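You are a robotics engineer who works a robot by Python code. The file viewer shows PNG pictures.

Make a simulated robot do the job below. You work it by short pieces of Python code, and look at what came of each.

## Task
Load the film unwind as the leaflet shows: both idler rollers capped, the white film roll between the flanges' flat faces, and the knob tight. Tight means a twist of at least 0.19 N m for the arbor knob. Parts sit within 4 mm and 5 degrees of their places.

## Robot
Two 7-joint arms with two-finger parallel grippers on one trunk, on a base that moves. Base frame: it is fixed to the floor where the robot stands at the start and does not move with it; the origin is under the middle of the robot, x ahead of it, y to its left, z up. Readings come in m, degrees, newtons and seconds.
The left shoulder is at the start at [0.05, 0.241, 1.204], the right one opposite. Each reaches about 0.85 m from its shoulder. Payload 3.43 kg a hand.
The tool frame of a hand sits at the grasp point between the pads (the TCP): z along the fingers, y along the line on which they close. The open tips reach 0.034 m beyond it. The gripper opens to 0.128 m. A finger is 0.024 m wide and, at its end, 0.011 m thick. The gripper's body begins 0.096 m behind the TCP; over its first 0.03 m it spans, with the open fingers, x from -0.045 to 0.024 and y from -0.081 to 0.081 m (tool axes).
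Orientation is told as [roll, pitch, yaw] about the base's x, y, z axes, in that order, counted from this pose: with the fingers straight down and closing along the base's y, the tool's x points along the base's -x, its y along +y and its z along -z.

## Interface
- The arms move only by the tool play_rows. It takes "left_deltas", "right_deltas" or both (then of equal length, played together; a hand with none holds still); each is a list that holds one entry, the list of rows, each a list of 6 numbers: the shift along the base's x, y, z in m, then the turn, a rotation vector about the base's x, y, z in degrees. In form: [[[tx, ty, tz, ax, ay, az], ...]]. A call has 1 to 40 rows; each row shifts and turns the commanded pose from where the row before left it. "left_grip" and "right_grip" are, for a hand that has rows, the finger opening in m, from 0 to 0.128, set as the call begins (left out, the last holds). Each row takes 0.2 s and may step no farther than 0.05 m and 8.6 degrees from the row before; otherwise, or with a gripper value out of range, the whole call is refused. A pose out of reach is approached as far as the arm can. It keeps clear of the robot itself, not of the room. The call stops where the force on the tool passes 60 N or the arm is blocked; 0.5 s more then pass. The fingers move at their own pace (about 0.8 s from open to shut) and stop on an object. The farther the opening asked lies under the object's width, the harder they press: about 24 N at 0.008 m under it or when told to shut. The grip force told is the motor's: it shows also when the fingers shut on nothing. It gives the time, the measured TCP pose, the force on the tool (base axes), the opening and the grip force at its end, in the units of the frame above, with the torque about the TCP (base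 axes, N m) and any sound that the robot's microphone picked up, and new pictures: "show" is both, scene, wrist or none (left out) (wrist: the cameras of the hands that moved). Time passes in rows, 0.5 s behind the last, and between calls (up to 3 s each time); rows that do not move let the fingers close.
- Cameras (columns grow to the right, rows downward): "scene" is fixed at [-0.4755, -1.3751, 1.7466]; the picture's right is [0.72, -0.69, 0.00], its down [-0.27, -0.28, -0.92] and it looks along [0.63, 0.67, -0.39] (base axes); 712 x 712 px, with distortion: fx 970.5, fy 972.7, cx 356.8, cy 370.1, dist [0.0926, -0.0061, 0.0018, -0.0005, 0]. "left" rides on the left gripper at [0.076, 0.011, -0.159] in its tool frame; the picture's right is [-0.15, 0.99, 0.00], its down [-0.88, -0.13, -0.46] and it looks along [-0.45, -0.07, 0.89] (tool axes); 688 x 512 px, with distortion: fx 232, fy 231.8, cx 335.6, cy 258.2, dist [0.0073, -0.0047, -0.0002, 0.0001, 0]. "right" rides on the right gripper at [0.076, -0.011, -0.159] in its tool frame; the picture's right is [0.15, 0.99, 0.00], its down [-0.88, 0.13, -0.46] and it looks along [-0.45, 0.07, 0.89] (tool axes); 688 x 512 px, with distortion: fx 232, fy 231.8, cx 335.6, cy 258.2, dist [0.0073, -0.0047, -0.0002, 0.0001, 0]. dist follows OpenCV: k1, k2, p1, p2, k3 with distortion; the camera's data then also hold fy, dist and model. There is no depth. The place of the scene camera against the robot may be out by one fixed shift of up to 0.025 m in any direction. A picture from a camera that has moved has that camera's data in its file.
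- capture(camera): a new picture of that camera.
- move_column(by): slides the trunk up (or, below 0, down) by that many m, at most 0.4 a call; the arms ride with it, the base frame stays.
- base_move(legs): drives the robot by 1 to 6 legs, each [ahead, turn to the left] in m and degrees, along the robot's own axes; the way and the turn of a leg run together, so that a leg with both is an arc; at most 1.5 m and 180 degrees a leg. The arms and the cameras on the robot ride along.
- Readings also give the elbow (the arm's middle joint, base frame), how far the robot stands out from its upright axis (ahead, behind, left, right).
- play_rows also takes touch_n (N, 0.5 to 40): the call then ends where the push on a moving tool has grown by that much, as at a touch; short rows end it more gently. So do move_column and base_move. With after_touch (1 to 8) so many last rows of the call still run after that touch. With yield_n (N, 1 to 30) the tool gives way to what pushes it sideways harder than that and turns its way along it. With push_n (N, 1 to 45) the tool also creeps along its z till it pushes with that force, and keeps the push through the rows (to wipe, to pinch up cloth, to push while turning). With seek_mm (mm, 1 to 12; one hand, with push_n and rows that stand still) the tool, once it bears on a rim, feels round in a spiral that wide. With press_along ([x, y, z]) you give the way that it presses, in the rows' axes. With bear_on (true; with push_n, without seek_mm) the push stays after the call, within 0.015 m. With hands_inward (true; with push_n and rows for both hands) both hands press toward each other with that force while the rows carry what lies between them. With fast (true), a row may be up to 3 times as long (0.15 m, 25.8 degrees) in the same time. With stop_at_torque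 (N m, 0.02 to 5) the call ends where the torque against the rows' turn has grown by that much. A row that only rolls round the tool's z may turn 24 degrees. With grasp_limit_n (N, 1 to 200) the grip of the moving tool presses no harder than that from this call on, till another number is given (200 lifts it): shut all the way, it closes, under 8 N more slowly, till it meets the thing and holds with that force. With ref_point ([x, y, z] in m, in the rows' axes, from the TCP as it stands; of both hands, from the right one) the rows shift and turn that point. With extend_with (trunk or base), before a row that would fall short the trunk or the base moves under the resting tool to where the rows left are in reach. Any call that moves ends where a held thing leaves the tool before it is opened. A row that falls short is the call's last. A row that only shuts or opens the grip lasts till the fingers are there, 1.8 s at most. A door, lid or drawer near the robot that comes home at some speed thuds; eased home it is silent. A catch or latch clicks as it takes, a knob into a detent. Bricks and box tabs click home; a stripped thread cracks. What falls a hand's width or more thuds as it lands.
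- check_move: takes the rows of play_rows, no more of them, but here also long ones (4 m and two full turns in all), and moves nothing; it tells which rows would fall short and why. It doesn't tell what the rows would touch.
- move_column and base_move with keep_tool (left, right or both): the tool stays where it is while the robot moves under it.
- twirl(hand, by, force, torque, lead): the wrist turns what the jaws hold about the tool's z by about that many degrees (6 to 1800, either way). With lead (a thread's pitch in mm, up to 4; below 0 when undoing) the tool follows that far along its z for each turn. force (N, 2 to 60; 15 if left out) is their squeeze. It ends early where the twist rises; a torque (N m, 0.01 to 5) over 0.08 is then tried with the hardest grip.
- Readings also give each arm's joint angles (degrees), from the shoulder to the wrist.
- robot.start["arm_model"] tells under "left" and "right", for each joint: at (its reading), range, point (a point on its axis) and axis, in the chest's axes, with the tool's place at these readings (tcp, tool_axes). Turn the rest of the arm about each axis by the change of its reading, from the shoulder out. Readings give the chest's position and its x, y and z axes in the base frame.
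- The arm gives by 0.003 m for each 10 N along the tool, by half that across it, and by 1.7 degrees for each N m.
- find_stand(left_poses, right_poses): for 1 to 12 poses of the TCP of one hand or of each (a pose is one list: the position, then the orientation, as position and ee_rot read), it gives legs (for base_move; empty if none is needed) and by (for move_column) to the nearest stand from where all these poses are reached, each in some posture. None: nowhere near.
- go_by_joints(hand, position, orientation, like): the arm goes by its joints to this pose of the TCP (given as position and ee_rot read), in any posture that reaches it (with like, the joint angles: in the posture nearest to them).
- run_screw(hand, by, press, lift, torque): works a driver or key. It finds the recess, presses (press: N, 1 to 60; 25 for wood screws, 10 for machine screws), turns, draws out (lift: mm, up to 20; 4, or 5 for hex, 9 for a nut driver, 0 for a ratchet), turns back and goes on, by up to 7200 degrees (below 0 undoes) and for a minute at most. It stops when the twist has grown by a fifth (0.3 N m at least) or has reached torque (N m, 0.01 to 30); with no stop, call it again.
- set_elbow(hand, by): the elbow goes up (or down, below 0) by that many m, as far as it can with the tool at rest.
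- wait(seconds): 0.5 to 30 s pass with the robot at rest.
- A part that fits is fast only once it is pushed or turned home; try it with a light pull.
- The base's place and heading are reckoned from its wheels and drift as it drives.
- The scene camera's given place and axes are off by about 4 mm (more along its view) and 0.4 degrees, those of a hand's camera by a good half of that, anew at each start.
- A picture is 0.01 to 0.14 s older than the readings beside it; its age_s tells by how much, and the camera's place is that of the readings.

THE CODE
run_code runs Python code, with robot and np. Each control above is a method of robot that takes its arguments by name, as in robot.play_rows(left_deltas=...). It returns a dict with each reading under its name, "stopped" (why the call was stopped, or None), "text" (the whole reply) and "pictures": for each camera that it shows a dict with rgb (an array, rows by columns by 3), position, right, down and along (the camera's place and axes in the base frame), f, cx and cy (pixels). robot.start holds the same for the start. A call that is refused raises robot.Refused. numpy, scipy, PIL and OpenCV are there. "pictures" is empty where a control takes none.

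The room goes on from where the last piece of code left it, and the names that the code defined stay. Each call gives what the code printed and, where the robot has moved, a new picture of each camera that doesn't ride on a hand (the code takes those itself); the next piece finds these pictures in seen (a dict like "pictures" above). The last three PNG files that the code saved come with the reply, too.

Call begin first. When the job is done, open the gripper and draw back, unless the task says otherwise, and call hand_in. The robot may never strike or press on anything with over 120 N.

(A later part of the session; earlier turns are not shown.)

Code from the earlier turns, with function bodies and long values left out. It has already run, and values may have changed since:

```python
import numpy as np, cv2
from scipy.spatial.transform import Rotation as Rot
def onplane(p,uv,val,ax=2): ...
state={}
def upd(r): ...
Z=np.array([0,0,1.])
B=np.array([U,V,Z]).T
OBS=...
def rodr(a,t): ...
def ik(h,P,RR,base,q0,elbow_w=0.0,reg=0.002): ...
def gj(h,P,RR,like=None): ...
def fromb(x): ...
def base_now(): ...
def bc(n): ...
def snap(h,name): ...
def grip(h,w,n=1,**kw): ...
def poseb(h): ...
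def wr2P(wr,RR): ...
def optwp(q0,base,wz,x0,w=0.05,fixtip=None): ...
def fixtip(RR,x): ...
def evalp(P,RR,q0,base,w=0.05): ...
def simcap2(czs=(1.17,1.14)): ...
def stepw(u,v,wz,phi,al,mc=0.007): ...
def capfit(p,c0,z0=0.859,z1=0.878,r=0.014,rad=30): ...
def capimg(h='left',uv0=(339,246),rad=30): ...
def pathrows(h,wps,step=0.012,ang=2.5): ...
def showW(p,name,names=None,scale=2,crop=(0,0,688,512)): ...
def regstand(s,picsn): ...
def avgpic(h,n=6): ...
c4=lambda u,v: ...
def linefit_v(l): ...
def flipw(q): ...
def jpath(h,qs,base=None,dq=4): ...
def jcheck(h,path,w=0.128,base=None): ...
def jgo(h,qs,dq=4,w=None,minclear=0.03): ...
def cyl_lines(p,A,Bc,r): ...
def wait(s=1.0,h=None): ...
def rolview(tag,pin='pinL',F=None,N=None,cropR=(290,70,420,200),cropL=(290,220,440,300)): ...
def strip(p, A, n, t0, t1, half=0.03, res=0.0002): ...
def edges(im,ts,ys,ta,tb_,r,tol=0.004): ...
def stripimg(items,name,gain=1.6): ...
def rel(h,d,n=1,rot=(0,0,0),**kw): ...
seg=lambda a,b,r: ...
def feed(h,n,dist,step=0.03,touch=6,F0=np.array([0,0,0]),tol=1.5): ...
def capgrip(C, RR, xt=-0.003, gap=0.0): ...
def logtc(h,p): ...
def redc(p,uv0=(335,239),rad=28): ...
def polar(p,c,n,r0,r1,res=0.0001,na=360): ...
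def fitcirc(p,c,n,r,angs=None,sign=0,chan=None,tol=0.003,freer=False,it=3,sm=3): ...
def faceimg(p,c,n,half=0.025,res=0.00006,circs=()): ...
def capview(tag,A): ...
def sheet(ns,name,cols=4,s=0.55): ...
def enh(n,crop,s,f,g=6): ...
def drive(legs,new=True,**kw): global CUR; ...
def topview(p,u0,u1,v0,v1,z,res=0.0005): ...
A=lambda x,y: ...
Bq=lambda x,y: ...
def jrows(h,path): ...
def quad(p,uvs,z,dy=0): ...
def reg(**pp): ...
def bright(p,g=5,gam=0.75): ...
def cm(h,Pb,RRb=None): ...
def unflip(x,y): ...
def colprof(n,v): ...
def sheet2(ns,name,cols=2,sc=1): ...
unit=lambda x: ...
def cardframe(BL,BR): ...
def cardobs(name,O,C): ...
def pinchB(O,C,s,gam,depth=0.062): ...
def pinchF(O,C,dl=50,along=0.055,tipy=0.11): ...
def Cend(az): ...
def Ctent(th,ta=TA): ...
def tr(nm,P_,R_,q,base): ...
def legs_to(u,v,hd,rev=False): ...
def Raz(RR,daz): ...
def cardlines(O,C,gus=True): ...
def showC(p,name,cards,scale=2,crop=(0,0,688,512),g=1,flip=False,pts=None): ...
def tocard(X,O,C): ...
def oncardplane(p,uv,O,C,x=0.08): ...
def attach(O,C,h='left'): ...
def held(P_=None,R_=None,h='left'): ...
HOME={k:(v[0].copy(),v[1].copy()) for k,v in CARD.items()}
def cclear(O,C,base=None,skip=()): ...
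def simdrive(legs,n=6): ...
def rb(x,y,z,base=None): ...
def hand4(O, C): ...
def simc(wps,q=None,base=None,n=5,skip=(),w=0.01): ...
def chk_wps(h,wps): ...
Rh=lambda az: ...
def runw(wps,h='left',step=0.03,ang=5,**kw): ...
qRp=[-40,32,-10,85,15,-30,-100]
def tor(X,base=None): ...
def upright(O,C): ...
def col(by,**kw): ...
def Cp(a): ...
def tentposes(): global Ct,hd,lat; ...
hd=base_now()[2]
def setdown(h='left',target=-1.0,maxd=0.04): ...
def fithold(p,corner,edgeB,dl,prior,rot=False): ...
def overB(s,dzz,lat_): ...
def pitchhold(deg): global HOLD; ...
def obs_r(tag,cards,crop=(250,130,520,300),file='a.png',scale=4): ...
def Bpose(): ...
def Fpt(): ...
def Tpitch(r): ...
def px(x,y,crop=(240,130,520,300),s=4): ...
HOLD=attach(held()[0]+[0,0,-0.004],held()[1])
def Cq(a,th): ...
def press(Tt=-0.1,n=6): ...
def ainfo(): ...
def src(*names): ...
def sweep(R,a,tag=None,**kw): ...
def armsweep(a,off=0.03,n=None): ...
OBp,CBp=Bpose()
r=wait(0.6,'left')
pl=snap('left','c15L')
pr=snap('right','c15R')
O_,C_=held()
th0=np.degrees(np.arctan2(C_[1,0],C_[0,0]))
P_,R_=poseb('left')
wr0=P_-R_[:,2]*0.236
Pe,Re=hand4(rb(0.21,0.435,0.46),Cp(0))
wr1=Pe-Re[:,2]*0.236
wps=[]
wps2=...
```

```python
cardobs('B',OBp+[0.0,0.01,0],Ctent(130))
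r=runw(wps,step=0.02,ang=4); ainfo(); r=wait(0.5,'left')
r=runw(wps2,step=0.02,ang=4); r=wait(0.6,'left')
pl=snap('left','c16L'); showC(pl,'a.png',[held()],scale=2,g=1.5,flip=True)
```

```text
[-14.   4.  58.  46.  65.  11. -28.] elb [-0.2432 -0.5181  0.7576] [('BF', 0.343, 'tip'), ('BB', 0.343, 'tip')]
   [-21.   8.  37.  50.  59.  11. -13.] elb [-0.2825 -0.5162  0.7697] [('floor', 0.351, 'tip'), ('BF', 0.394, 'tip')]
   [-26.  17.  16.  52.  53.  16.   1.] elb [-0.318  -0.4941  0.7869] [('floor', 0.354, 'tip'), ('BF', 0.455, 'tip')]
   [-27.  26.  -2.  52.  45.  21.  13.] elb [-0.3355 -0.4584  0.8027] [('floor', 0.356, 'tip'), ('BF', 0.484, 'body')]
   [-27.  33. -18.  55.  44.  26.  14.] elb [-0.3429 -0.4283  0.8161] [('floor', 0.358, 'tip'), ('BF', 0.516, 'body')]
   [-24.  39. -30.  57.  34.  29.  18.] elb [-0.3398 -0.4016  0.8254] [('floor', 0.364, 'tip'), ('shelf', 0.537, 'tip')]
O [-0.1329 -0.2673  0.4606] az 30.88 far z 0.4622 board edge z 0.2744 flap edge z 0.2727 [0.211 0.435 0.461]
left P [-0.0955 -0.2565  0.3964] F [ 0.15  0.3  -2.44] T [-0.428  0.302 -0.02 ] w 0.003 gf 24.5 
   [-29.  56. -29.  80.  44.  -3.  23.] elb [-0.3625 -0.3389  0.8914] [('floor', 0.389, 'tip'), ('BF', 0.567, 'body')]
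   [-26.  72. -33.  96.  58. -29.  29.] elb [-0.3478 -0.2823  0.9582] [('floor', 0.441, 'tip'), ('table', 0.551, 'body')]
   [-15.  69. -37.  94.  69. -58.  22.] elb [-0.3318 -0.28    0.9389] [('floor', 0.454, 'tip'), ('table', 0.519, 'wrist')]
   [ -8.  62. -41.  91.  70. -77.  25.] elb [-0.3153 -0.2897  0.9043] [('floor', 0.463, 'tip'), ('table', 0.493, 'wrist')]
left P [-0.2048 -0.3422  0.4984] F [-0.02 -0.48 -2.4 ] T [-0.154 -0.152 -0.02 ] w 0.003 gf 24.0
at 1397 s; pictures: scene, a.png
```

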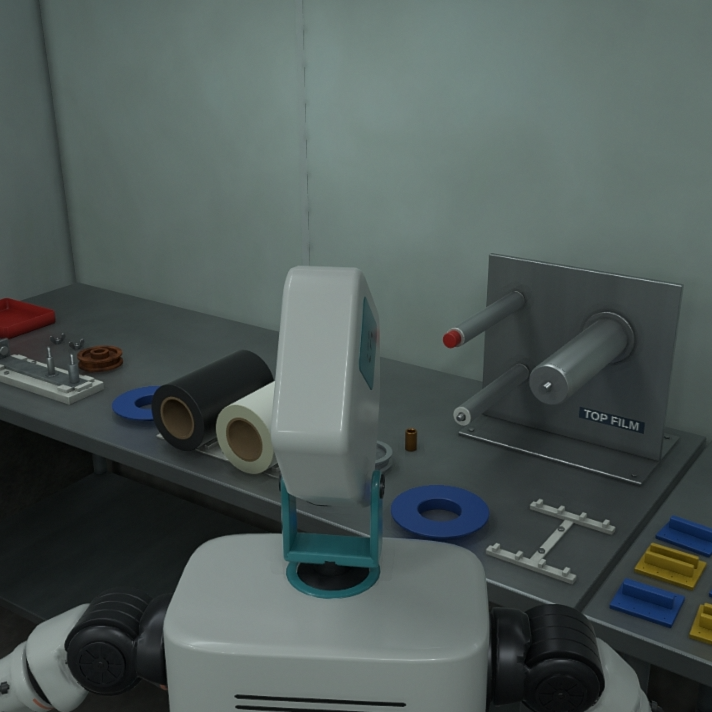

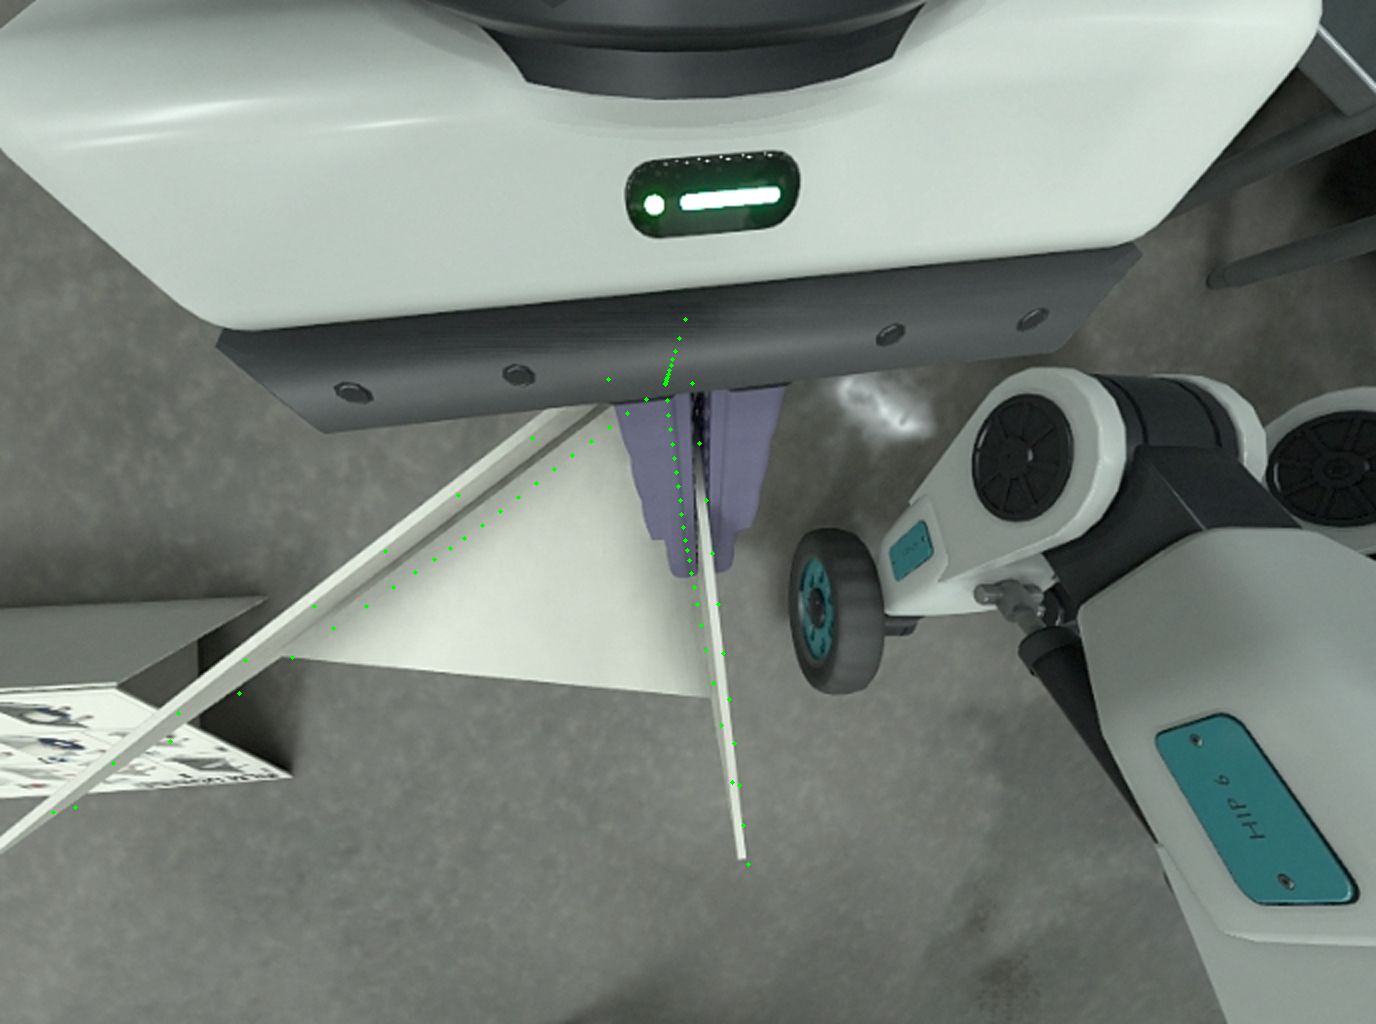

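```python
p=bc('c16L')
f0=onplane(p,unflip(266,598),0.002); b0=onplane(p,unflip(292,776),0.002); ap=onplane(p,unflip(118,686),0.19); r2=onplane(p,unflip(0,690),0.19); f2=onplane(p,unflip(0,607),0.002)
print(f0,b0,ap,np.linalg.norm(f0-b0),np.degrees(np.arctan2(*(f0-b0)[1::-1]))+90,np.degrees(np.arctan2(*(f2-f0)[1::-1])))
H2=fithold(p,unflip(741,858),[unflip(400,535),unflip(100,768)],40,HOLD[0]); print(HOLD[0]); 
print(np.degrees(Rot.from_matrix(H2[1]@HOLD[1].T).as_rotvec()))
```

```text
[-0.6547  0.0254  0.002 ] [-0.8749 -0.1238  0.002 ] [-0.676   0.0062  0.19  ] 0.26596828777394366 124.10381592602415 123.30645456629205
[-0.0269  0.0023 -0.0701] [-0.1043  0.0043  0.1123] [-0.01  0.   -0.11  0.11]
[-0.0265  0.0009 -0.0702]
[-0.0635 -0.5914  0.2606]
at 1397 s; pictures: none, as the robot has not moved
```

```python
OBp=np.array([-0.677,0.008,0.19]); CBp=Ctent(124); cardobs('B',OBp,CBp)
HOLD=H2
O_,C_=held(); Ou,Cu=upright(O_,C_); print(tor(O_),np.degrees(np.arctan2(Cu[1,1],Cu[0,1]))-hd)
w=[hand4(rb(0.18,0.44,0.50),Cu),hand4(rb(0.18,0.44,0.445),Cu)]
simc(w); r=runw(w,step=0.015,ang=3); r=wait(0.5,'left')
r=setdown(); print(held()[0],tor(held()[0]),np.round(held()[1][2],3))
```

```text
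[0.1718 0.4204 0.5411] -171.32827194917184
[-0.211 -0.323  0.464] card ('floor', 0.08) arm ('floor', 0.43) e 0.0 [ -0.  54. -44.  74.  69. -83.  16.] elb [-0.28 -0.3   0.87]
[-0.211 -0.323  0.409] card ('floor', 0.025) arm ('floor', 0.375) e 0.0 [  5.  44. -47.  56.  66. -79.   8.] elb [-0.25 -0.32  0.83]
   [ -1.  54. -44.  74.  69. -83.  16.] elb [-0.2853 -0.3031  0.8653] [('floor', 0.43, 'tip'), ('table', 0.496, 'wrist')]
   [  5.  43. -46.  54.  65. -79.   8.] elb [-0.2448 -0.3263  0.8258] [('floor', 0.373, 'tip'), ('table', 0.511, 'wrist')]
left P [-0.2104 -0.3227  0.4065] F [-0.02  0.02 -2.82] T [-0.134 -0.156  0.04 ] w 0.003 gf 24.0 
left p [-0.1292, -0.327, 0.3871] rot [0.4, 40.1, 51.7] F [0.0, 0.6, -2.3] T [-0.04, -0.15, 0.01] w 0.003 gf 23.8 J [7.7, 38.8, -47.0, 45.9, 63.8, -77.1, 4.1]
STOPPED stopped in row 10 (left hand): the force on the tool changed by as much as was asked; the commanded pose now lies on the row's line, as far along as the tool got
  | left joints allow a turn about the tool's z of: [170.0, -170.0] | stops so far: 2 | stopped in row 10 (left hand): the force on the tool changed by as much as was asked; the commanded pose now lies on the row's line, as far along as the tool got
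left P [-0.2097 -0.3223  0.3871] F [ 0.1  0.6 -2.3] T [-0.07 -0.14  0.01] w 0.003  stopped in row 10 (left hand): the force on the tool changed by as much as was asked; the commanded pose now lies on the row's line, as far along as the tool got
left P [-0.2098 -0.3224  0.3871] F [ 0.23  0.09 -2.71] T [-0.15  -0.183 -0.02 ] w 0.003 gf 24.2 
left P [-0.2092 -0.3222  0.3868] F [0.8 0.9 1. ] T [-0.17 -0.09  0.  ] w 0.003  
left P [-0.2094 -0.3225  0.387 ] F [0.83 0.86 2.37] T [-0.189 -0.124  0.03 ] w 0.003 gf 24.0 
[-0.1601 -0.2788  0.4231] [0.1823 0.4396 0.4231] [-1.     0.005  0.007]
at 1404 s; pictures: scene
```

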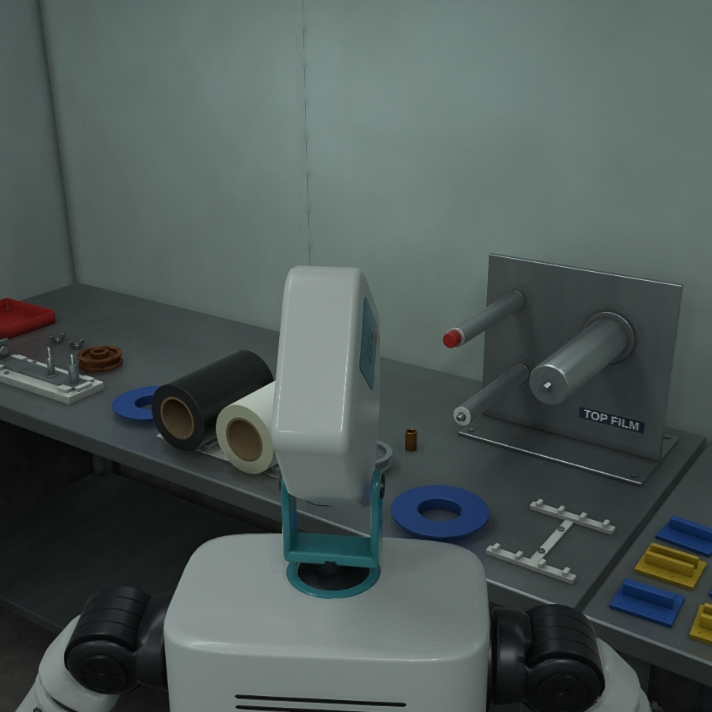

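```python
OA,CA=upright(*held()); OA[2]=0.421
r=grip('left',0.04,n=4,quiet=True); r=wait(0.6,'left'); HOLDF=HOLD; HOLD=None
pl=snap('left','c17L'); showC(pl,'a.png',[(OA,CA)],scale=2,g=1.3,flip=True)
cardobs('A',OA,CA)
P_,R_=poseb('left'); Pb_,Rb_=pinchB(OA,CA,0.16,80); print(tor(Pb_),Rb_[:,2],Rb_[:,0])
b=base_now(); q=simc([(P_+[0,0,0.10],R_)],w=0.04)
b2=(b[0],b[1],b[2],b[3]+0.06)
rv=Rot.from_matrix(Rb_@R_.T).as_rotvec(); print(np.degrees(rv))
mid=((P_+Pb_)/2+[0,0,0.15],Rot.from_rotvec(rv/2).as_matrix()@R_)
q=simc([mid,(Pb_+[0,0,0.12],Rb_),(Pb_,Rb_)],q=q,base=b2,w=0.04)
```

```text
left P [-0.2081 -0.3228  0.3884] F [0.34 0.06 0.1 ] T [-0.031 -0.004 -0.01 ] w 0.0397 gf 0.0 
[0.0788 0.5693 0.3925] [ 0.1627 -0.0606 -0.9848] [-0.923   0.3434 -0.1736]
[-0.208 -0.323  0.488] card ('', 9) arm ('AF', 0.013) e 0.0 [ -2.  57. -42.  79.  70. -85.  19.] elb [-0.29 -0.3   0.88]
[  8.6646 -51.8536 -56.3146]
[-0.262 -0.272  0.54 ] card ('', 9) arm ('AB', 0.08) e 0.0 [-22.  76. -42.  92.  69. -45.  -7.] elb [-0.34 -0.27  1.03]
[-0.316 -0.221  0.512] card ('', 9) arm ('AB', 0.059) e 0.0 [ -51.   64.  -10.   71.  116.  -26. -104.] elb [-0.4  -0.33  1.02]
[-0.316 -0.221  0.392] card ('', 9) arm ('AB', 0.018) e 0.0004 [  -5.   37.  -15.    9.  112.  -42. -142.] elb [-0.27 -0.36  0.87]
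at 1407 s; pictures: scene, a.png
```

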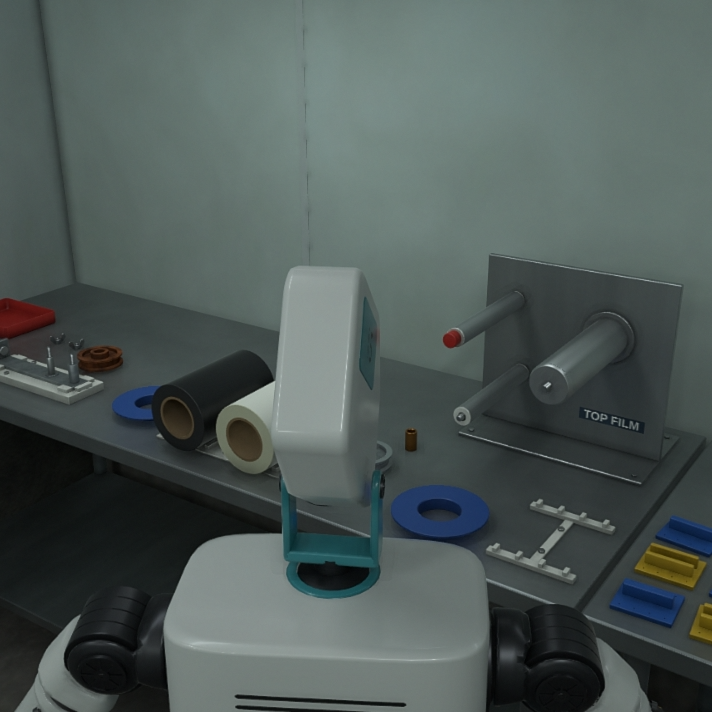

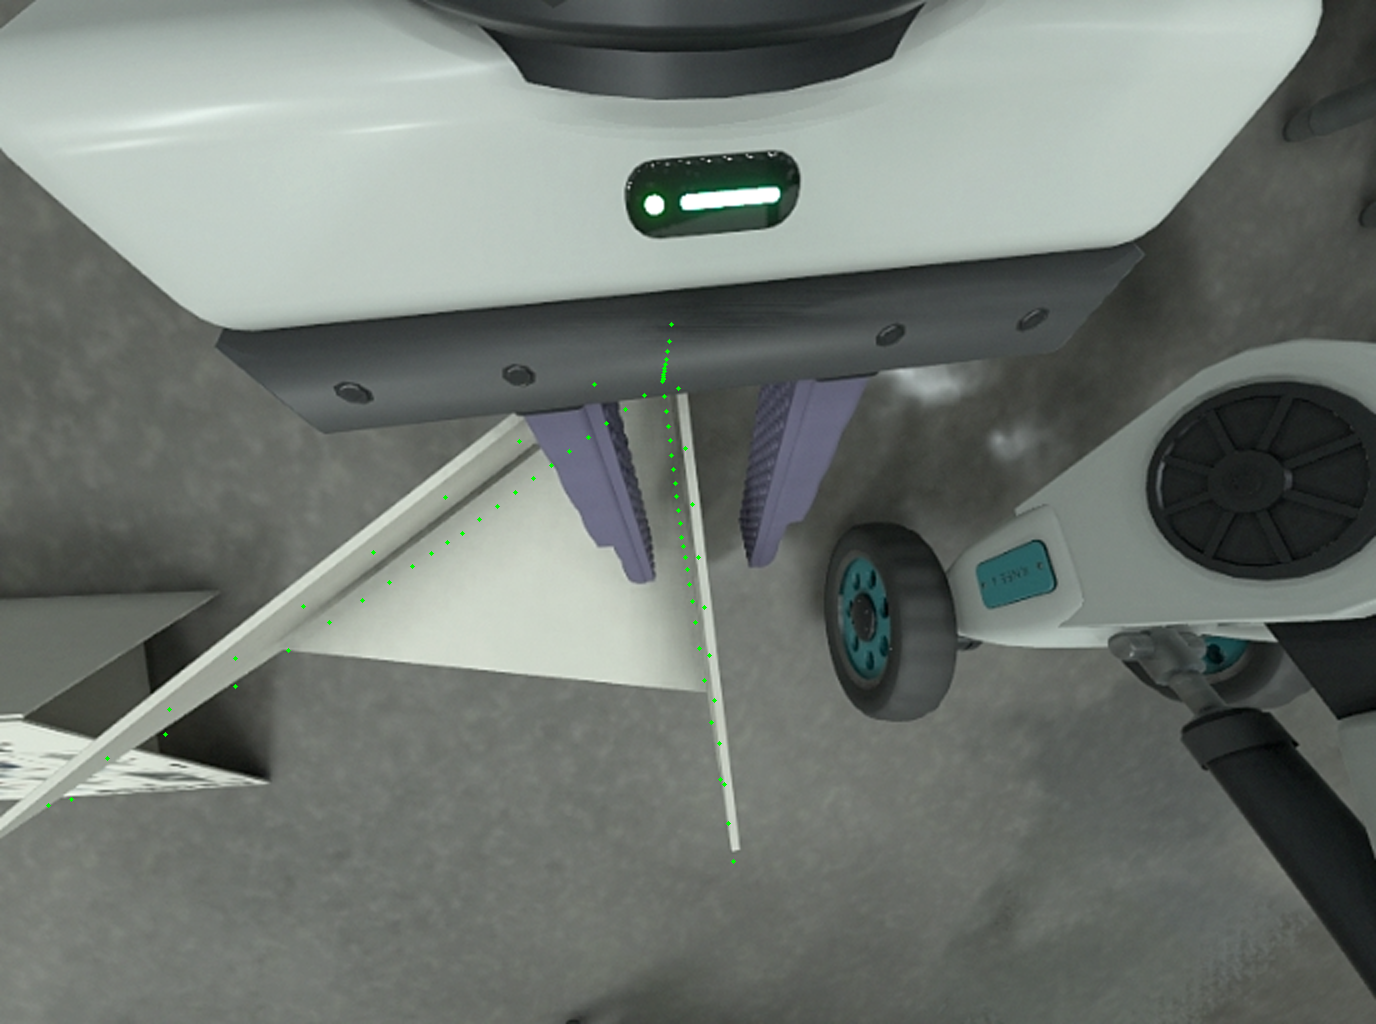

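```python
r=runw([(P_+[0,0,0.10],R_)],step=0.02); r=col(0.08)
qB=[18,70,-108,53,5,28,22]
q,e,a=ik('left',Pb_+[0,0,0.17],Rb_,base_now(),np.array(qB,float)); print(np.round(q),e,a)
print(jcheck('left',jpath('left',[state['left_joint angles'],q]),0.04))
r=gj('left',fromb(Pb_+[0,0,0.17]),B@Rb_,like=q)
r=col(-0.08)
pl=snap('left','c18L'); showC(pl,'a.png',[(OA,CA)],scale=2,g=1.3,flip=True)
```

```text
[ -2.  56. -42.  79.  70. -85.  18.] elb [-0.2938 -0.2977  0.8771] [('AF', 0.034, 'tip'), ('AB', 0.062, 'tip')]
col [-0.0915 -0.7482 31.0134  1.1389]  
[  12.   85. -103.   79.   27.   15.   13.] 1.0265426128614085e-05 0.007186408806292847
(0.055, 'AB', 'tip', array([  3.,  66., -63.,  79.,  55., -50.,  17.]))
left p [-0.253, -0.2485, 0.5629] rot [0.1, -9.8, -8.9] F [-0.9, 0.7, 0.1] T [0.05, 0.03, 0.03] w 0.0397 gf 0.0 J [11.7, 84.5, -102.3, 78.2, 26.7, 15.5, 13.3]
  | stops so far: 2
col [-0.0902 -0.7492 31.0134  1.0605]
at 1415 s; pictures: scene, a.png
```

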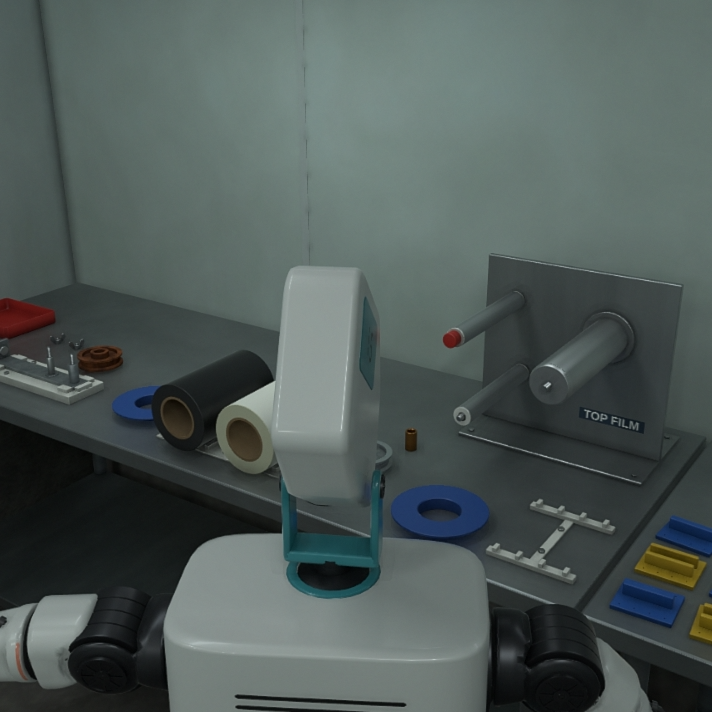

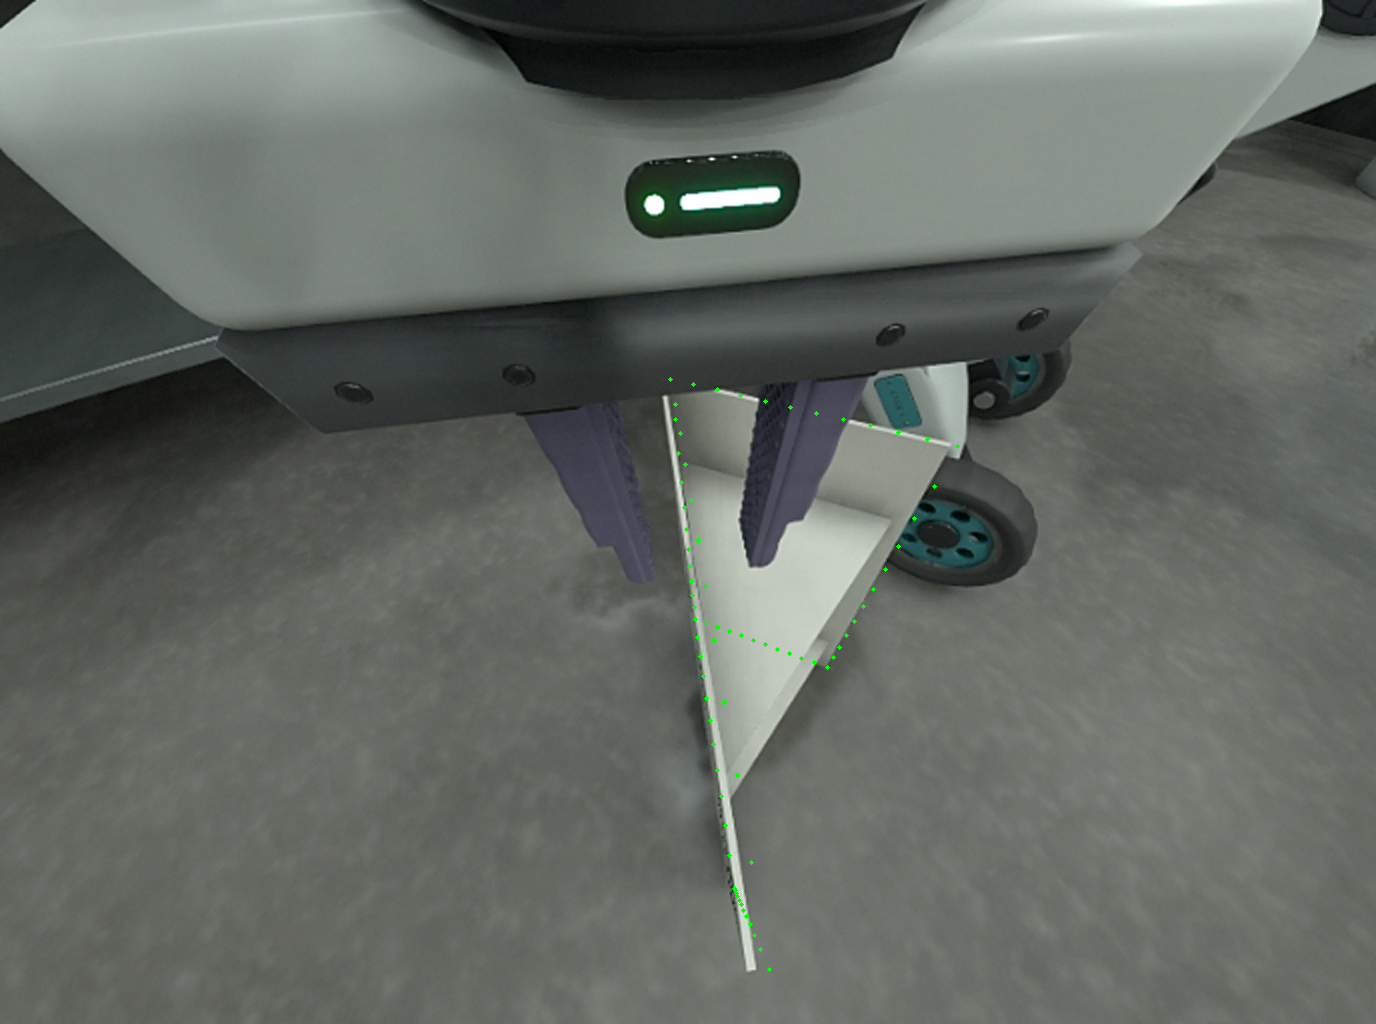

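```python
p=bc('c18L')
e1=onplane(p,unflip(667,398),0.421); e2=onplane(p,unflip(751,968),0.421); fe=onplane(p,unflip(950,444),0.421); f1=onplane(p,unflip(720,390),0.421)
def endfit(e1,e2,f1,fe):
    d=unit(e2-e1); g=unit(fe-f1); t=np.linalg.solve(np.array([d[:2],-g[:2]]).T,(f1-e1)[:2]); O=e1+d*t[0]
    print('O',O,'board len',np.linalg.norm(e2-O),'flap len',np.linalg.norm(fe-O),'angle',np.degrees(np.arccos(d@g)))
    return O,Cend(np.degrees(np.arctan2(d[1],d[0]))+60)
O2,C2=endfit(e1,e2,f1,fe); print(OA,np.degrees(np.arctan2(CA[1,1],CA[0,1])),np.degrees(np.arctan2(C2[1,1],C2[0,1])))
OA,CA=O2,C2; cardobs('A',OA,CA)
Pb_,Rb_=pinchB(OA,CA,0.16,80)
simc([(Pb_+[0,0,0.08],Rb_),(Pb_,Rb_)],w=0.04); chk_wps('left',[(Pb_+[0,0,0.08],Rb_),(Pb_,Rb_)])
r=runw([(Pb_+[0,0,0.08],Rb_)],step=0.015)
r=rel('left',Pb_-poseb('left')[0],16,touch_n=3)
pl=snap('left','c19L'); showC(pl,'a.png',[(OA,CA)],scale=2,g=1.3,flip=True)
```

```text
O [-0.156  -0.2757  0.421 ] board len 0.3017186435198693 flap len 0.19102696192579321 angle 60.20236648687515
[-0.1601 -0.2788  0.421 ] -140.4106114574944 -140.6443266358451
[-0.311 -0.217  0.472] card ('', 9) arm ('AB', 0.024) e 0.0 [  11.   82. -101.   76.   24.   16.   16.] elb [-0.32 -0.25  1.  ]
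[-0.311 -0.217  0.392] card ('', 9) arm ('AB', 0.018) e 0.0 [   8.   65. -102.   52.   26.   23.   18.] elb [-0.3  -0.27  0.91]
every row is in reach
   [  12.   82. -102.   75.   23.   16.   18.] elb [-0.321  -0.2516  0.999 ] [('AB', 0.023, 'tip'), ('AF', 0.111, 'tip')]
left P [-0.31   -0.217   0.3941] F [ 0.3  1.3 -0.5] T [0.01 0.01 0.  ] w 0.0397
at 1419 s; pictures: scene, a.png
```

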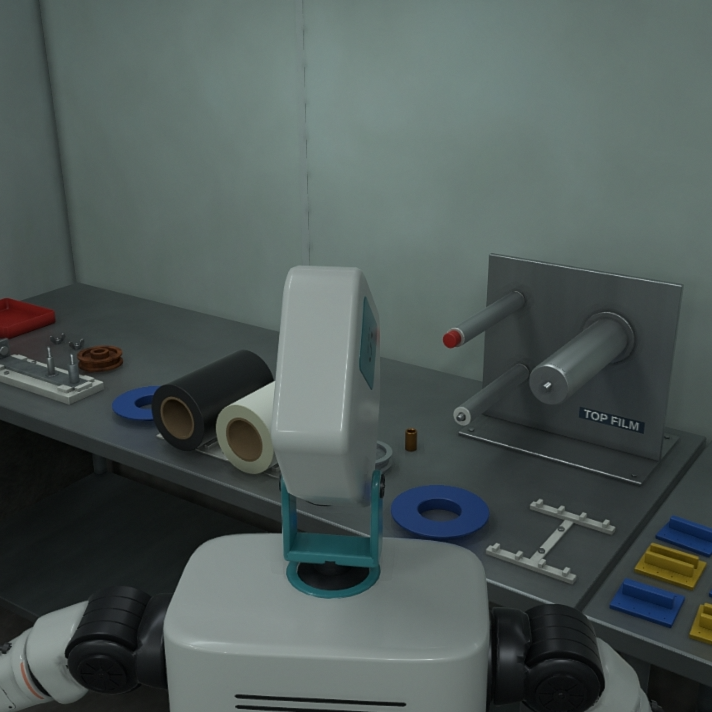

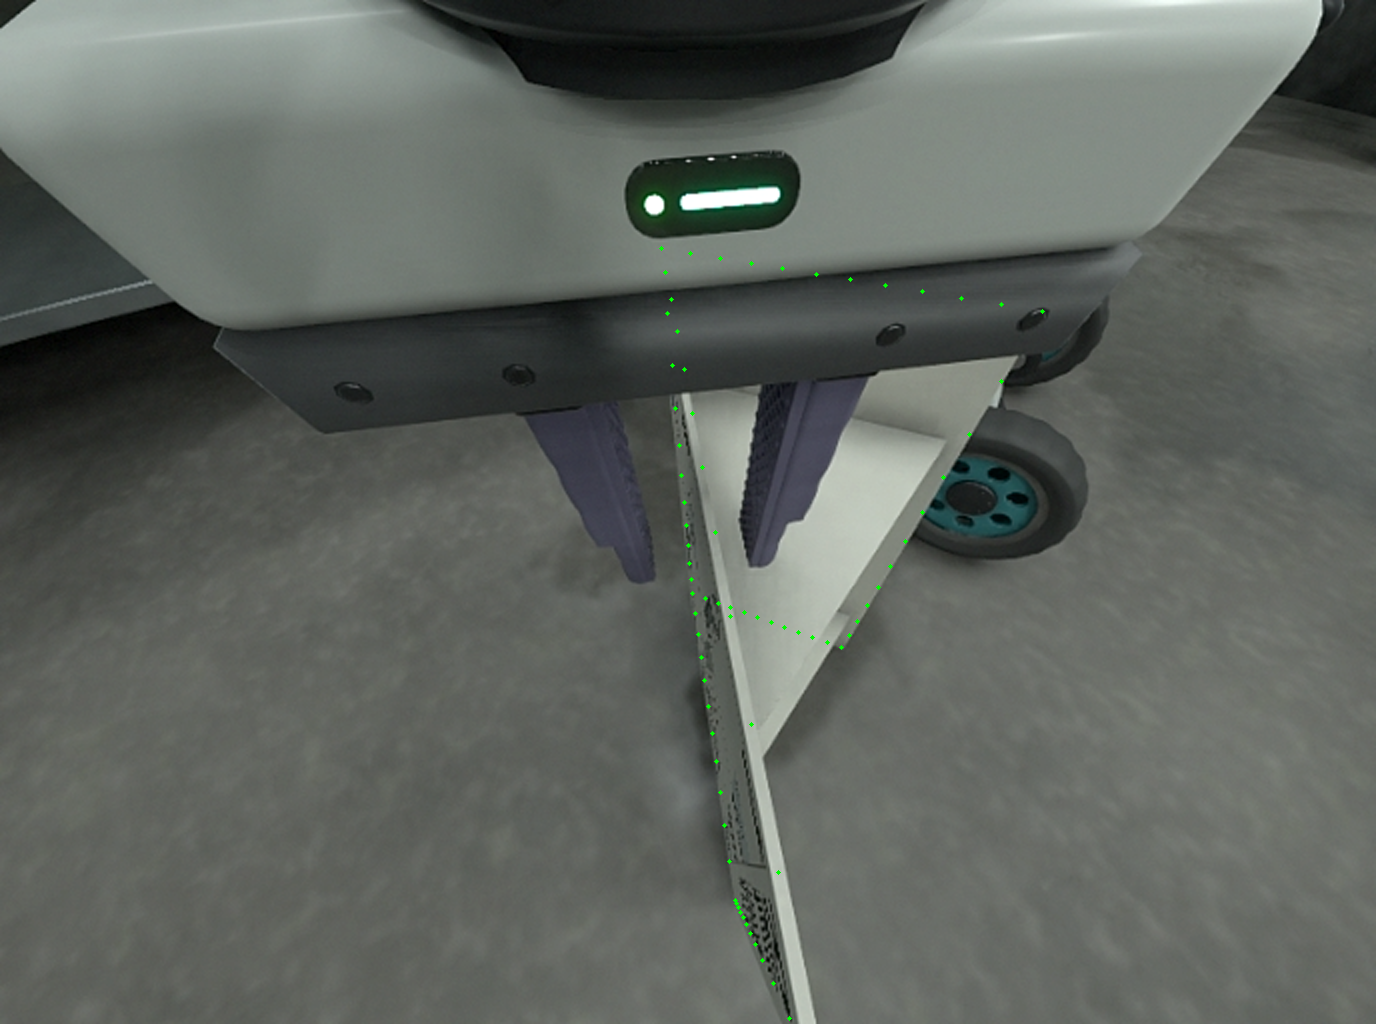

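```python
r=grip('left',0.0,n=6,quiet=True,grasp_limit_n=200); r=wait(0.5,'left')
HOLD=attach(OA,CA); print(HOLD)
for k in ['AB','AF']: OBS.pop(k)
r=col(0.14); r=wait(0.5,'left')
print(HOME)
bR=(0.162,0.12,-55.0,1.2)
Oh,Ch=HOME['rail']; Ph,Rhm=hand4(Oh,Ch); print('rail hand',Ph,tor(Ph,bR),Rhm[:,2])
bF=(0.165,0.71,-55.0,1.208)
Oh2,Ch2=HOME['film']; Ph2,Rh2=hand4(Oh2,Ch2); print('film hand',Ph2,tor(Ph2,bF),Rh2[:,2])
print(tor(poseb('left')[0]),state['right_joint angles'])
```

```text
left P [-0.3111 -0.2159  0.3931] F [-0.5   0.12 -0.03] T [ 0.035  0.023 -0.03 ] w 0.0028 gf 24.5 
(array([-0.1686, -0.0015,  0.0023]), array([[ 0.1788,  0.4936,  0.8511],
       [ 0.0034, -0.8654,  0.5011],
       [ 0.9839, -0.0867, -0.1564]]))
col [-0.091  -0.7492 31.0134  1.1999]  
left P [-0.3112 -0.2166  0.5319] F [-0.29 -0.08 -2.71] T [0.128 0.076 0.   ] w 0.0028 gf 23.8 
{'film': (array([0.8049, 0.7014, 0.8615]), array([[-0.0867,  0.9962,  0.    ],
       [-0.9962, -0.0867,  0.    ],
       [ 0.    ,  0.    ,  1.    ]])), 'rail': (array([0.816 , 0.1251, 0.8615]), array([[-0.0444,  0.999 ,  0.    ],
       [-0.999 , -0.0444,  0.    ],
       [ 0.    ,  0.    ,  1.    ]]))}
rail hand [0.8967 0.0936 1.0061] [0.443  0.5867 1.0061] [-0.1303 -0.9791 -0.1564]
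film hand [0.8843 0.6665 1.0061] [0.4482 0.5642 1.0061] [-0.1717 -0.9727 -0.1564]
[0.0857 0.5699 0.5319] [4.3, 43.0, -76.8, 55.3, 26.3, 43.4, 6.5]
at 1424 s; pictures: scene
```

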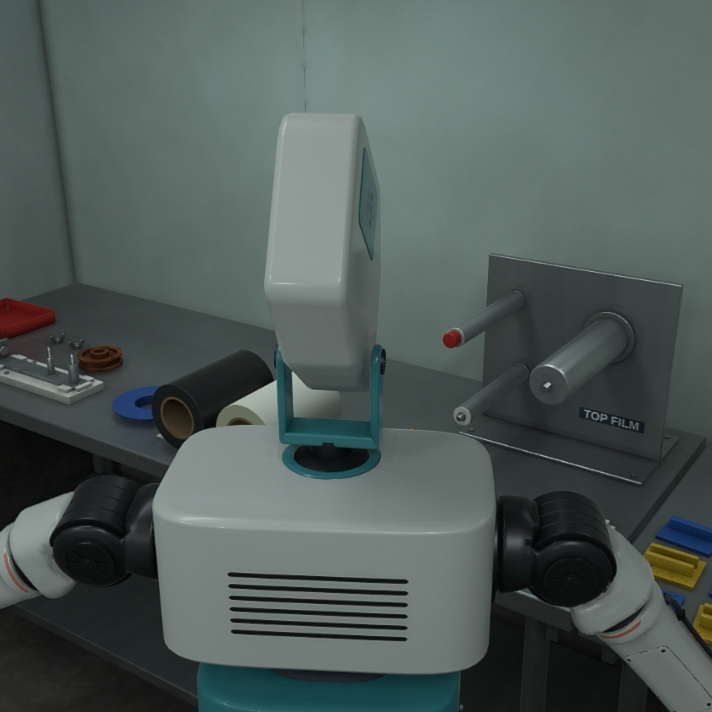

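```python
r=jgo('right',[[-25,35,-35,70,22,10,-50],qRp],dq=4)
simdrive([[0,44]],3)
r=drive([[0,44]])
tentposes()
def levelpose(name,bS,z,base=None):
    base=base or base_now(); Oh,Ch=HOME[name]; Ph,Rm=hand4(Oh,Ch); x=tor(Ph,bS)
    return rb(x[0],x[1],z,base),rodr(Z,np.radians(base[2]-bS[2]))@Rm
Pl,Rl=levelpose('rail',bR,1.24)
wpsU=[(rb(0.12,0.6,0.58),Rh(171)),(rb(0.33,0.62,0.8),Rh(110)),(rb(0.45,0.6,0.95),Rh(50))]
Ra=wpsU[-1][1]; rv=Rot.from_matrix(Rl@Ra.T).as_rotvec(); print(np.degrees(rv))
wpsU+=[(rb(0.47,0.6,1.1),Rot.from_rotvec(rv/2).as_matrix()@Ra),(Pl,Rl)]
simc(wpsU); chk_wps('left',wpsU)
```

```text
jplan 28 (0.136, 'leg', 'body', array([  2.,  42., -74.,  56.,  26.,  41.,   3.]))
   [-37.  41. -22.  85.   8. -28. -81.] elb [ 0.066  -1.1659  0.9978] [('table', 0.167, 'cam'), ('leg', 0.207, 'body'), ('shelf', 0.393, 'tip')]
[-0.09 -0.75 45.68] [('floor', 0.141), ('body', 0.161)] L BB 0.48 R leg 0.1
[-0.09 -0.75 60.35] [('floor', 0.141), ('body', 0.161)] L cut 0.35 R leg 0.08
[-0.09 -0.75 75.01] [('floor', 0.141), ('body', 0.161)] L cut 0.24 R leg 0.05
stand 70 [-0.0911 -0.7493 75.9395  1.1998] None  [0.28, 0.28, 0.684, 0.507]
[ 54.3745 -71.7247   1.9261]
[-0.644 -0.487  0.58 ] card ('floor', 0.15) arm ('cut', 0.223) e 0.0 [  22.   72. -112.   55.    7.   27.   21.] elb [-0.58 -0.54  1.09]
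[-0.612 -0.279  0.8  ] card ('body', 0.191) arm ('cut', 0.254) e 0.0 [  74.   80. -106.   63.  -72.   70.   28.] elb [-0.59 -0.5   1.18]
[-0.564 -0.167  0.95 ] card ('body', 0.272) arm ('cut', 0.422) e 0.0 [  94.   64. -102.   53.  -88.   94.  -22.] elb [-0.54 -0.43  1.21]
[-0.559 -0.148  1.1  ] card ('body', 0.38) arm ('cut', 0.457) e 0.0 [103.  78. -87.  50. -64.  93. -35.] elb [-0.58 -0.49  1.22]
[-0.553 -0.177  1.24 ] card ('body', 0.357) arm ('cut', 0.419) e 0.0 [103.  93. -85.  57. -22.  83. -43.] elb [-0.61 -0.56  1.2 ]
every row is in reach
at 1433 s; pictures: scene
```

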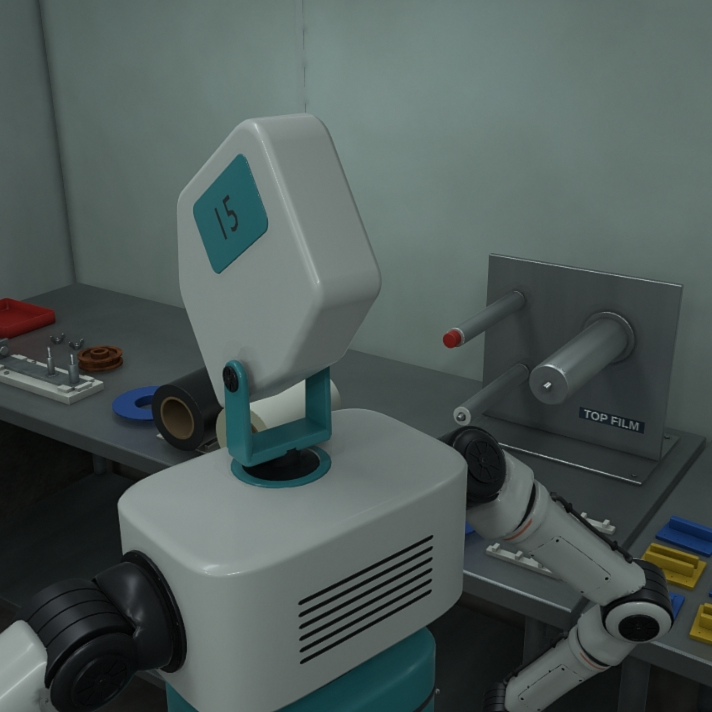

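```python
r=runw(wpsU,step=0.025,ang=4); r=wait(0.6,'left')
pl=snap('left','c20L'); showC(pl,'a.png',[held()],scale=2,g=1.0,flip=False)
O_,C_=held(); print(np.round(C_,3))
simdrive(legs_to(-0.12,0.45,-153),3)
```

```text
[  21.   72. -111.   55.    8.   27.   20.] elb [-0.5848 -0.5388  1.0908] [('cut', 0.221, 'cam'), ('floor', 0.544, 'tip')]
   [  80.   80. -114.   63.  -70.   69.   27.] elb [-0.5892 -0.5017  1.1797] [('cut', 0.4, 'body'), ('BB', 0.64, 'tip')]
   [  94.   64. -103.   54.  -87.   93.  -21.] elb [-0.5401 -0.4295  1.2164] [('cut', 0.499, 'elbow'), ('BB', 0.751, 'tip')]
   [102.  78. -85.  50. -65.  94. -35.] elb [-0.5814 -0.4902  1.2203] [('cut', 0.46, 'elbow'), ('table', 0.756, 'upper')]
   [ 96.  94. -79.  58. -21.  82. -43.] elb [-0.6125 -0.5673  1.2054] [('cut', 0.422, 'elbow'), ('table', 0.755, 'upper')]
left P [-0.5502 -0.1769  1.2402] F [-0.06  0.11 -2.38] T [-0.321  0.372  0.03 ] w 0.0028 gf 24.2 
[[ 0.784 -0.62   0.   ]
 [ 0.62   0.784  0.001]
 [-0.001 -0.     1.   ]]
[-0.09 -0.75 81.13] [('body', 0.355), ('cut', 0.52)] L cut 0.4 R table 0.06
[-0.09 -0.75 86.3 ] [('body', 0.355), ('cut', 0.454)] L cut 0.37 R table 0.06
[-0.09 -0.75 91.47] [('body', 0.355), ('cut', 0.385)] L cut 0.34 R table 0.06
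[-0.1  -0.35 91.47] [('body', 0.355), ('lwall', 0.642)] L cut 0.45 R table 0.07
[-0.11  0.05 91.47] [('lwall', 0.242), ('body', 0.355)] L lwall 0.58 R black 0.05
[-0.12  0.45 91.47] [('lwall', -0.157), ('body', 0.355)] L lwall 0.18 R strap 0.07
[ -0.12   0.45 129.98] [('lwall', 0.292), ('body', 0.355)] L lwall 0.65 R strap 0.13
[ -0.12   0.45 168.49] [('body', 0.355), ('cut', 0.531)] L cut 0.6 R lwall 0.15
[ -0.12   0.45 207.  ] [('body', 0.355), ('cut', 0.459)] L white 0.37 R lwall 0.17
at 1450 s; pictures: scene, a.png
```

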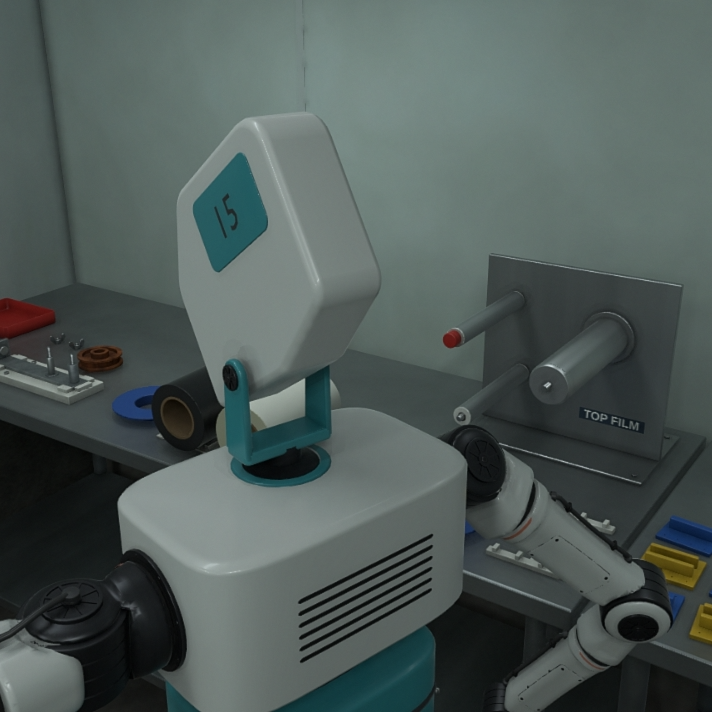

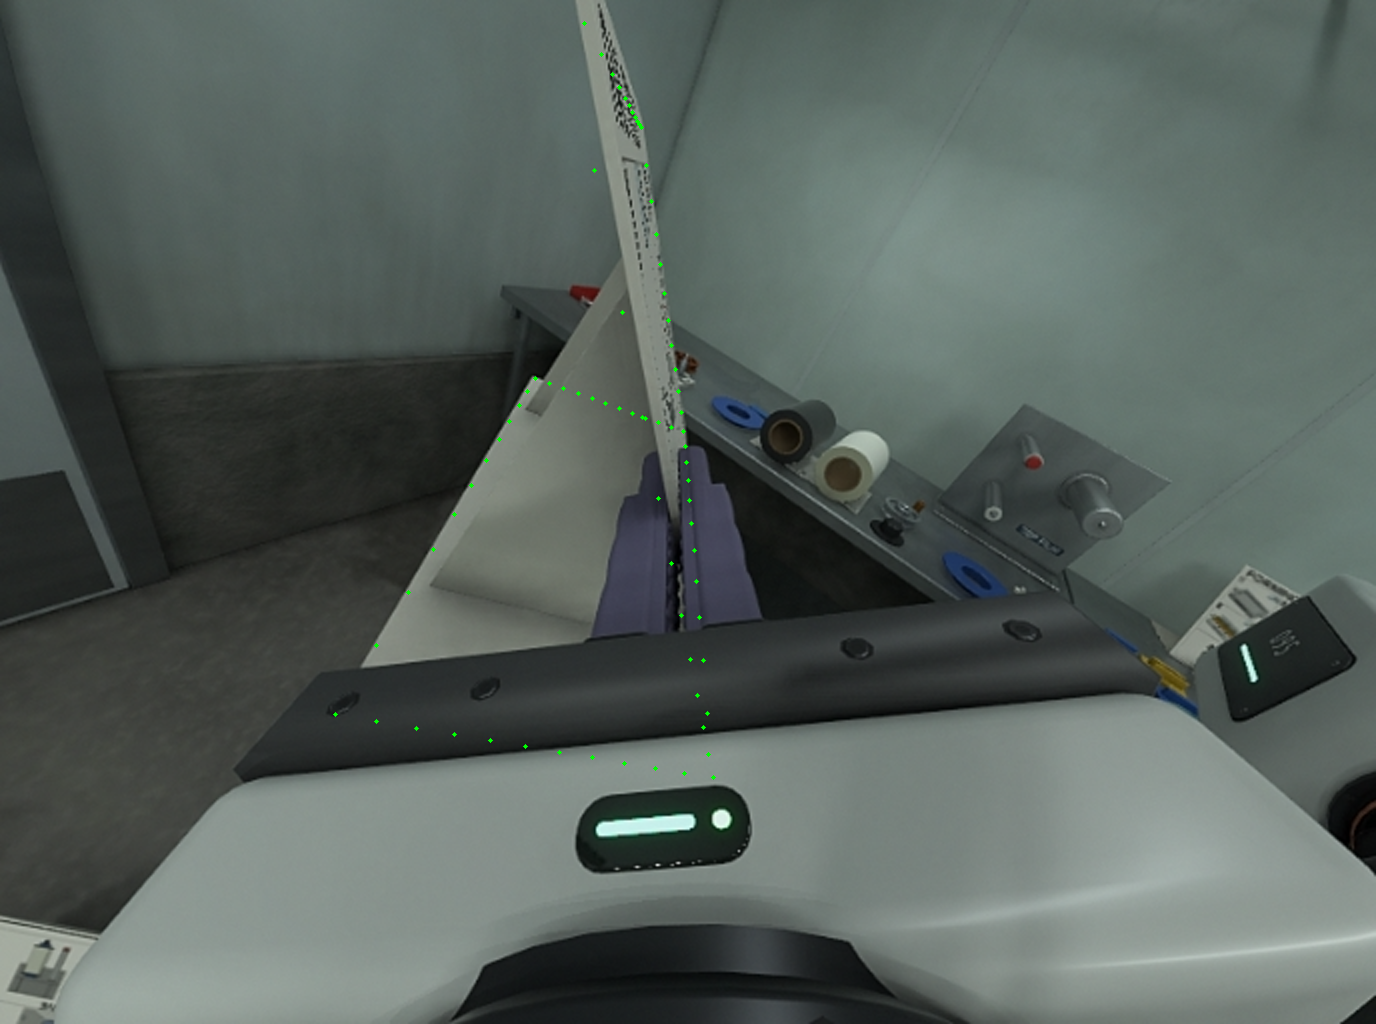

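```python
r=robot.set_elbow(hand='right',by=-0.05); upd(r); print(state['right_joint angles'],state['stands out'],r.get('stopped'))
b=base_now(); L1=legs_to(-0.22,0.08,0)[:2]; h1=b[2]+L1[0][1]
a2=np.degrees(np.arctan2(0.49-0.08,-0.10+0.22))+180
L2=[[0,float((a2-h1)%360)],[-float(np.hypot(0.41,0.12)),0]]
print(L1,L2); simdrive(L1+L2[:1],6)
```

```text
[-38.7, 8.3, 16.8, 85.2, 23.5, -38.4, -141.7] [0.478, 0.28, 0.799, 0.473] None
[[0, 22.944042441895192], [0.8387125395050099, 0]] [[0, 154.7854022425007], [-0.42720018726587655, 0]]
[-0.09 -0.75 79.78] [('body', 0.355), ('cut', 0.536)] L cut 0.41 R leg 0.06
[-0.09 -0.75 83.6 ] [('body', 0.355), ('cut', 0.487)] L cut 0.39 R table 0.09
[-0.09 -0.75 87.43] [('body', 0.355), ('cut', 0.438)] L cut 0.36 R table 0.09
[-0.09 -0.75 91.25] [('body', 0.355), ('cut', 0.387)] L cut 0.34 R table 0.09
[-0.09 -0.75 95.08] [('cut', 0.338), ('body', 0.355)] L cut 0.33 R table 0.1
[-0.09 -0.75 98.9 ] [('cut', 0.293), ('body', 0.355)] L cut 0.32 R table 0.1
[-0.11 -0.61 98.9 ] [('body', 0.355), ('cut', 0.382)] L cut 0.33 R table 0.12
[-0.13 -0.47 98.9 ] [('body', 0.355), ('cut', 0.483)] L cut 0.36 R table 0.14
[-0.16 -0.33 98.9 ] [('body', 0.355), ('cut', 0.587)] L cut 0.39 R table 0.16
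[-0.18 -0.2  98.9 ] [('body', 0.355), ('lwall', 0.555)] L cut 0.45 R table 0.18
[-0.2  -0.06 98.9 ] [('body', 0.355), ('lwall', 0.416)] L cut 0.54 R table 0.19
[-0.22  0.08 98.9 ] [('lwall', 0.278), ('body', 0.355)] L lwall 0.63 R table 0.21
[ -0.22   0.08 124.7 ] [('body', 0.355), ('lwall', 0.592)] L cut 0.49 R table 0.28
[ -0.22   0.08 150.5 ] [('cut', 0.323), ('body', 0.355)] L cut 0.35 R table 0.34
[ -0.22   0.08 176.29] [('cut', 0.229), ('body', 0.355)] L cut 0.41 R table 0.45
[ -0.22   0.08 202.09] [('cut', 0.254), ('body', 0.355)] L table 0.53 R BF 0.43
[ -0.22   0.08 227.89] [('body', 0.355), ('table', 0.512)] L white 0.34 R BF 0.33
[ -0.22   0.08 253.69] [('table', 0.263), ('knob', 0.345)] L white 0.2 R BB 0.29
at 1452 s; pictures: scene
```

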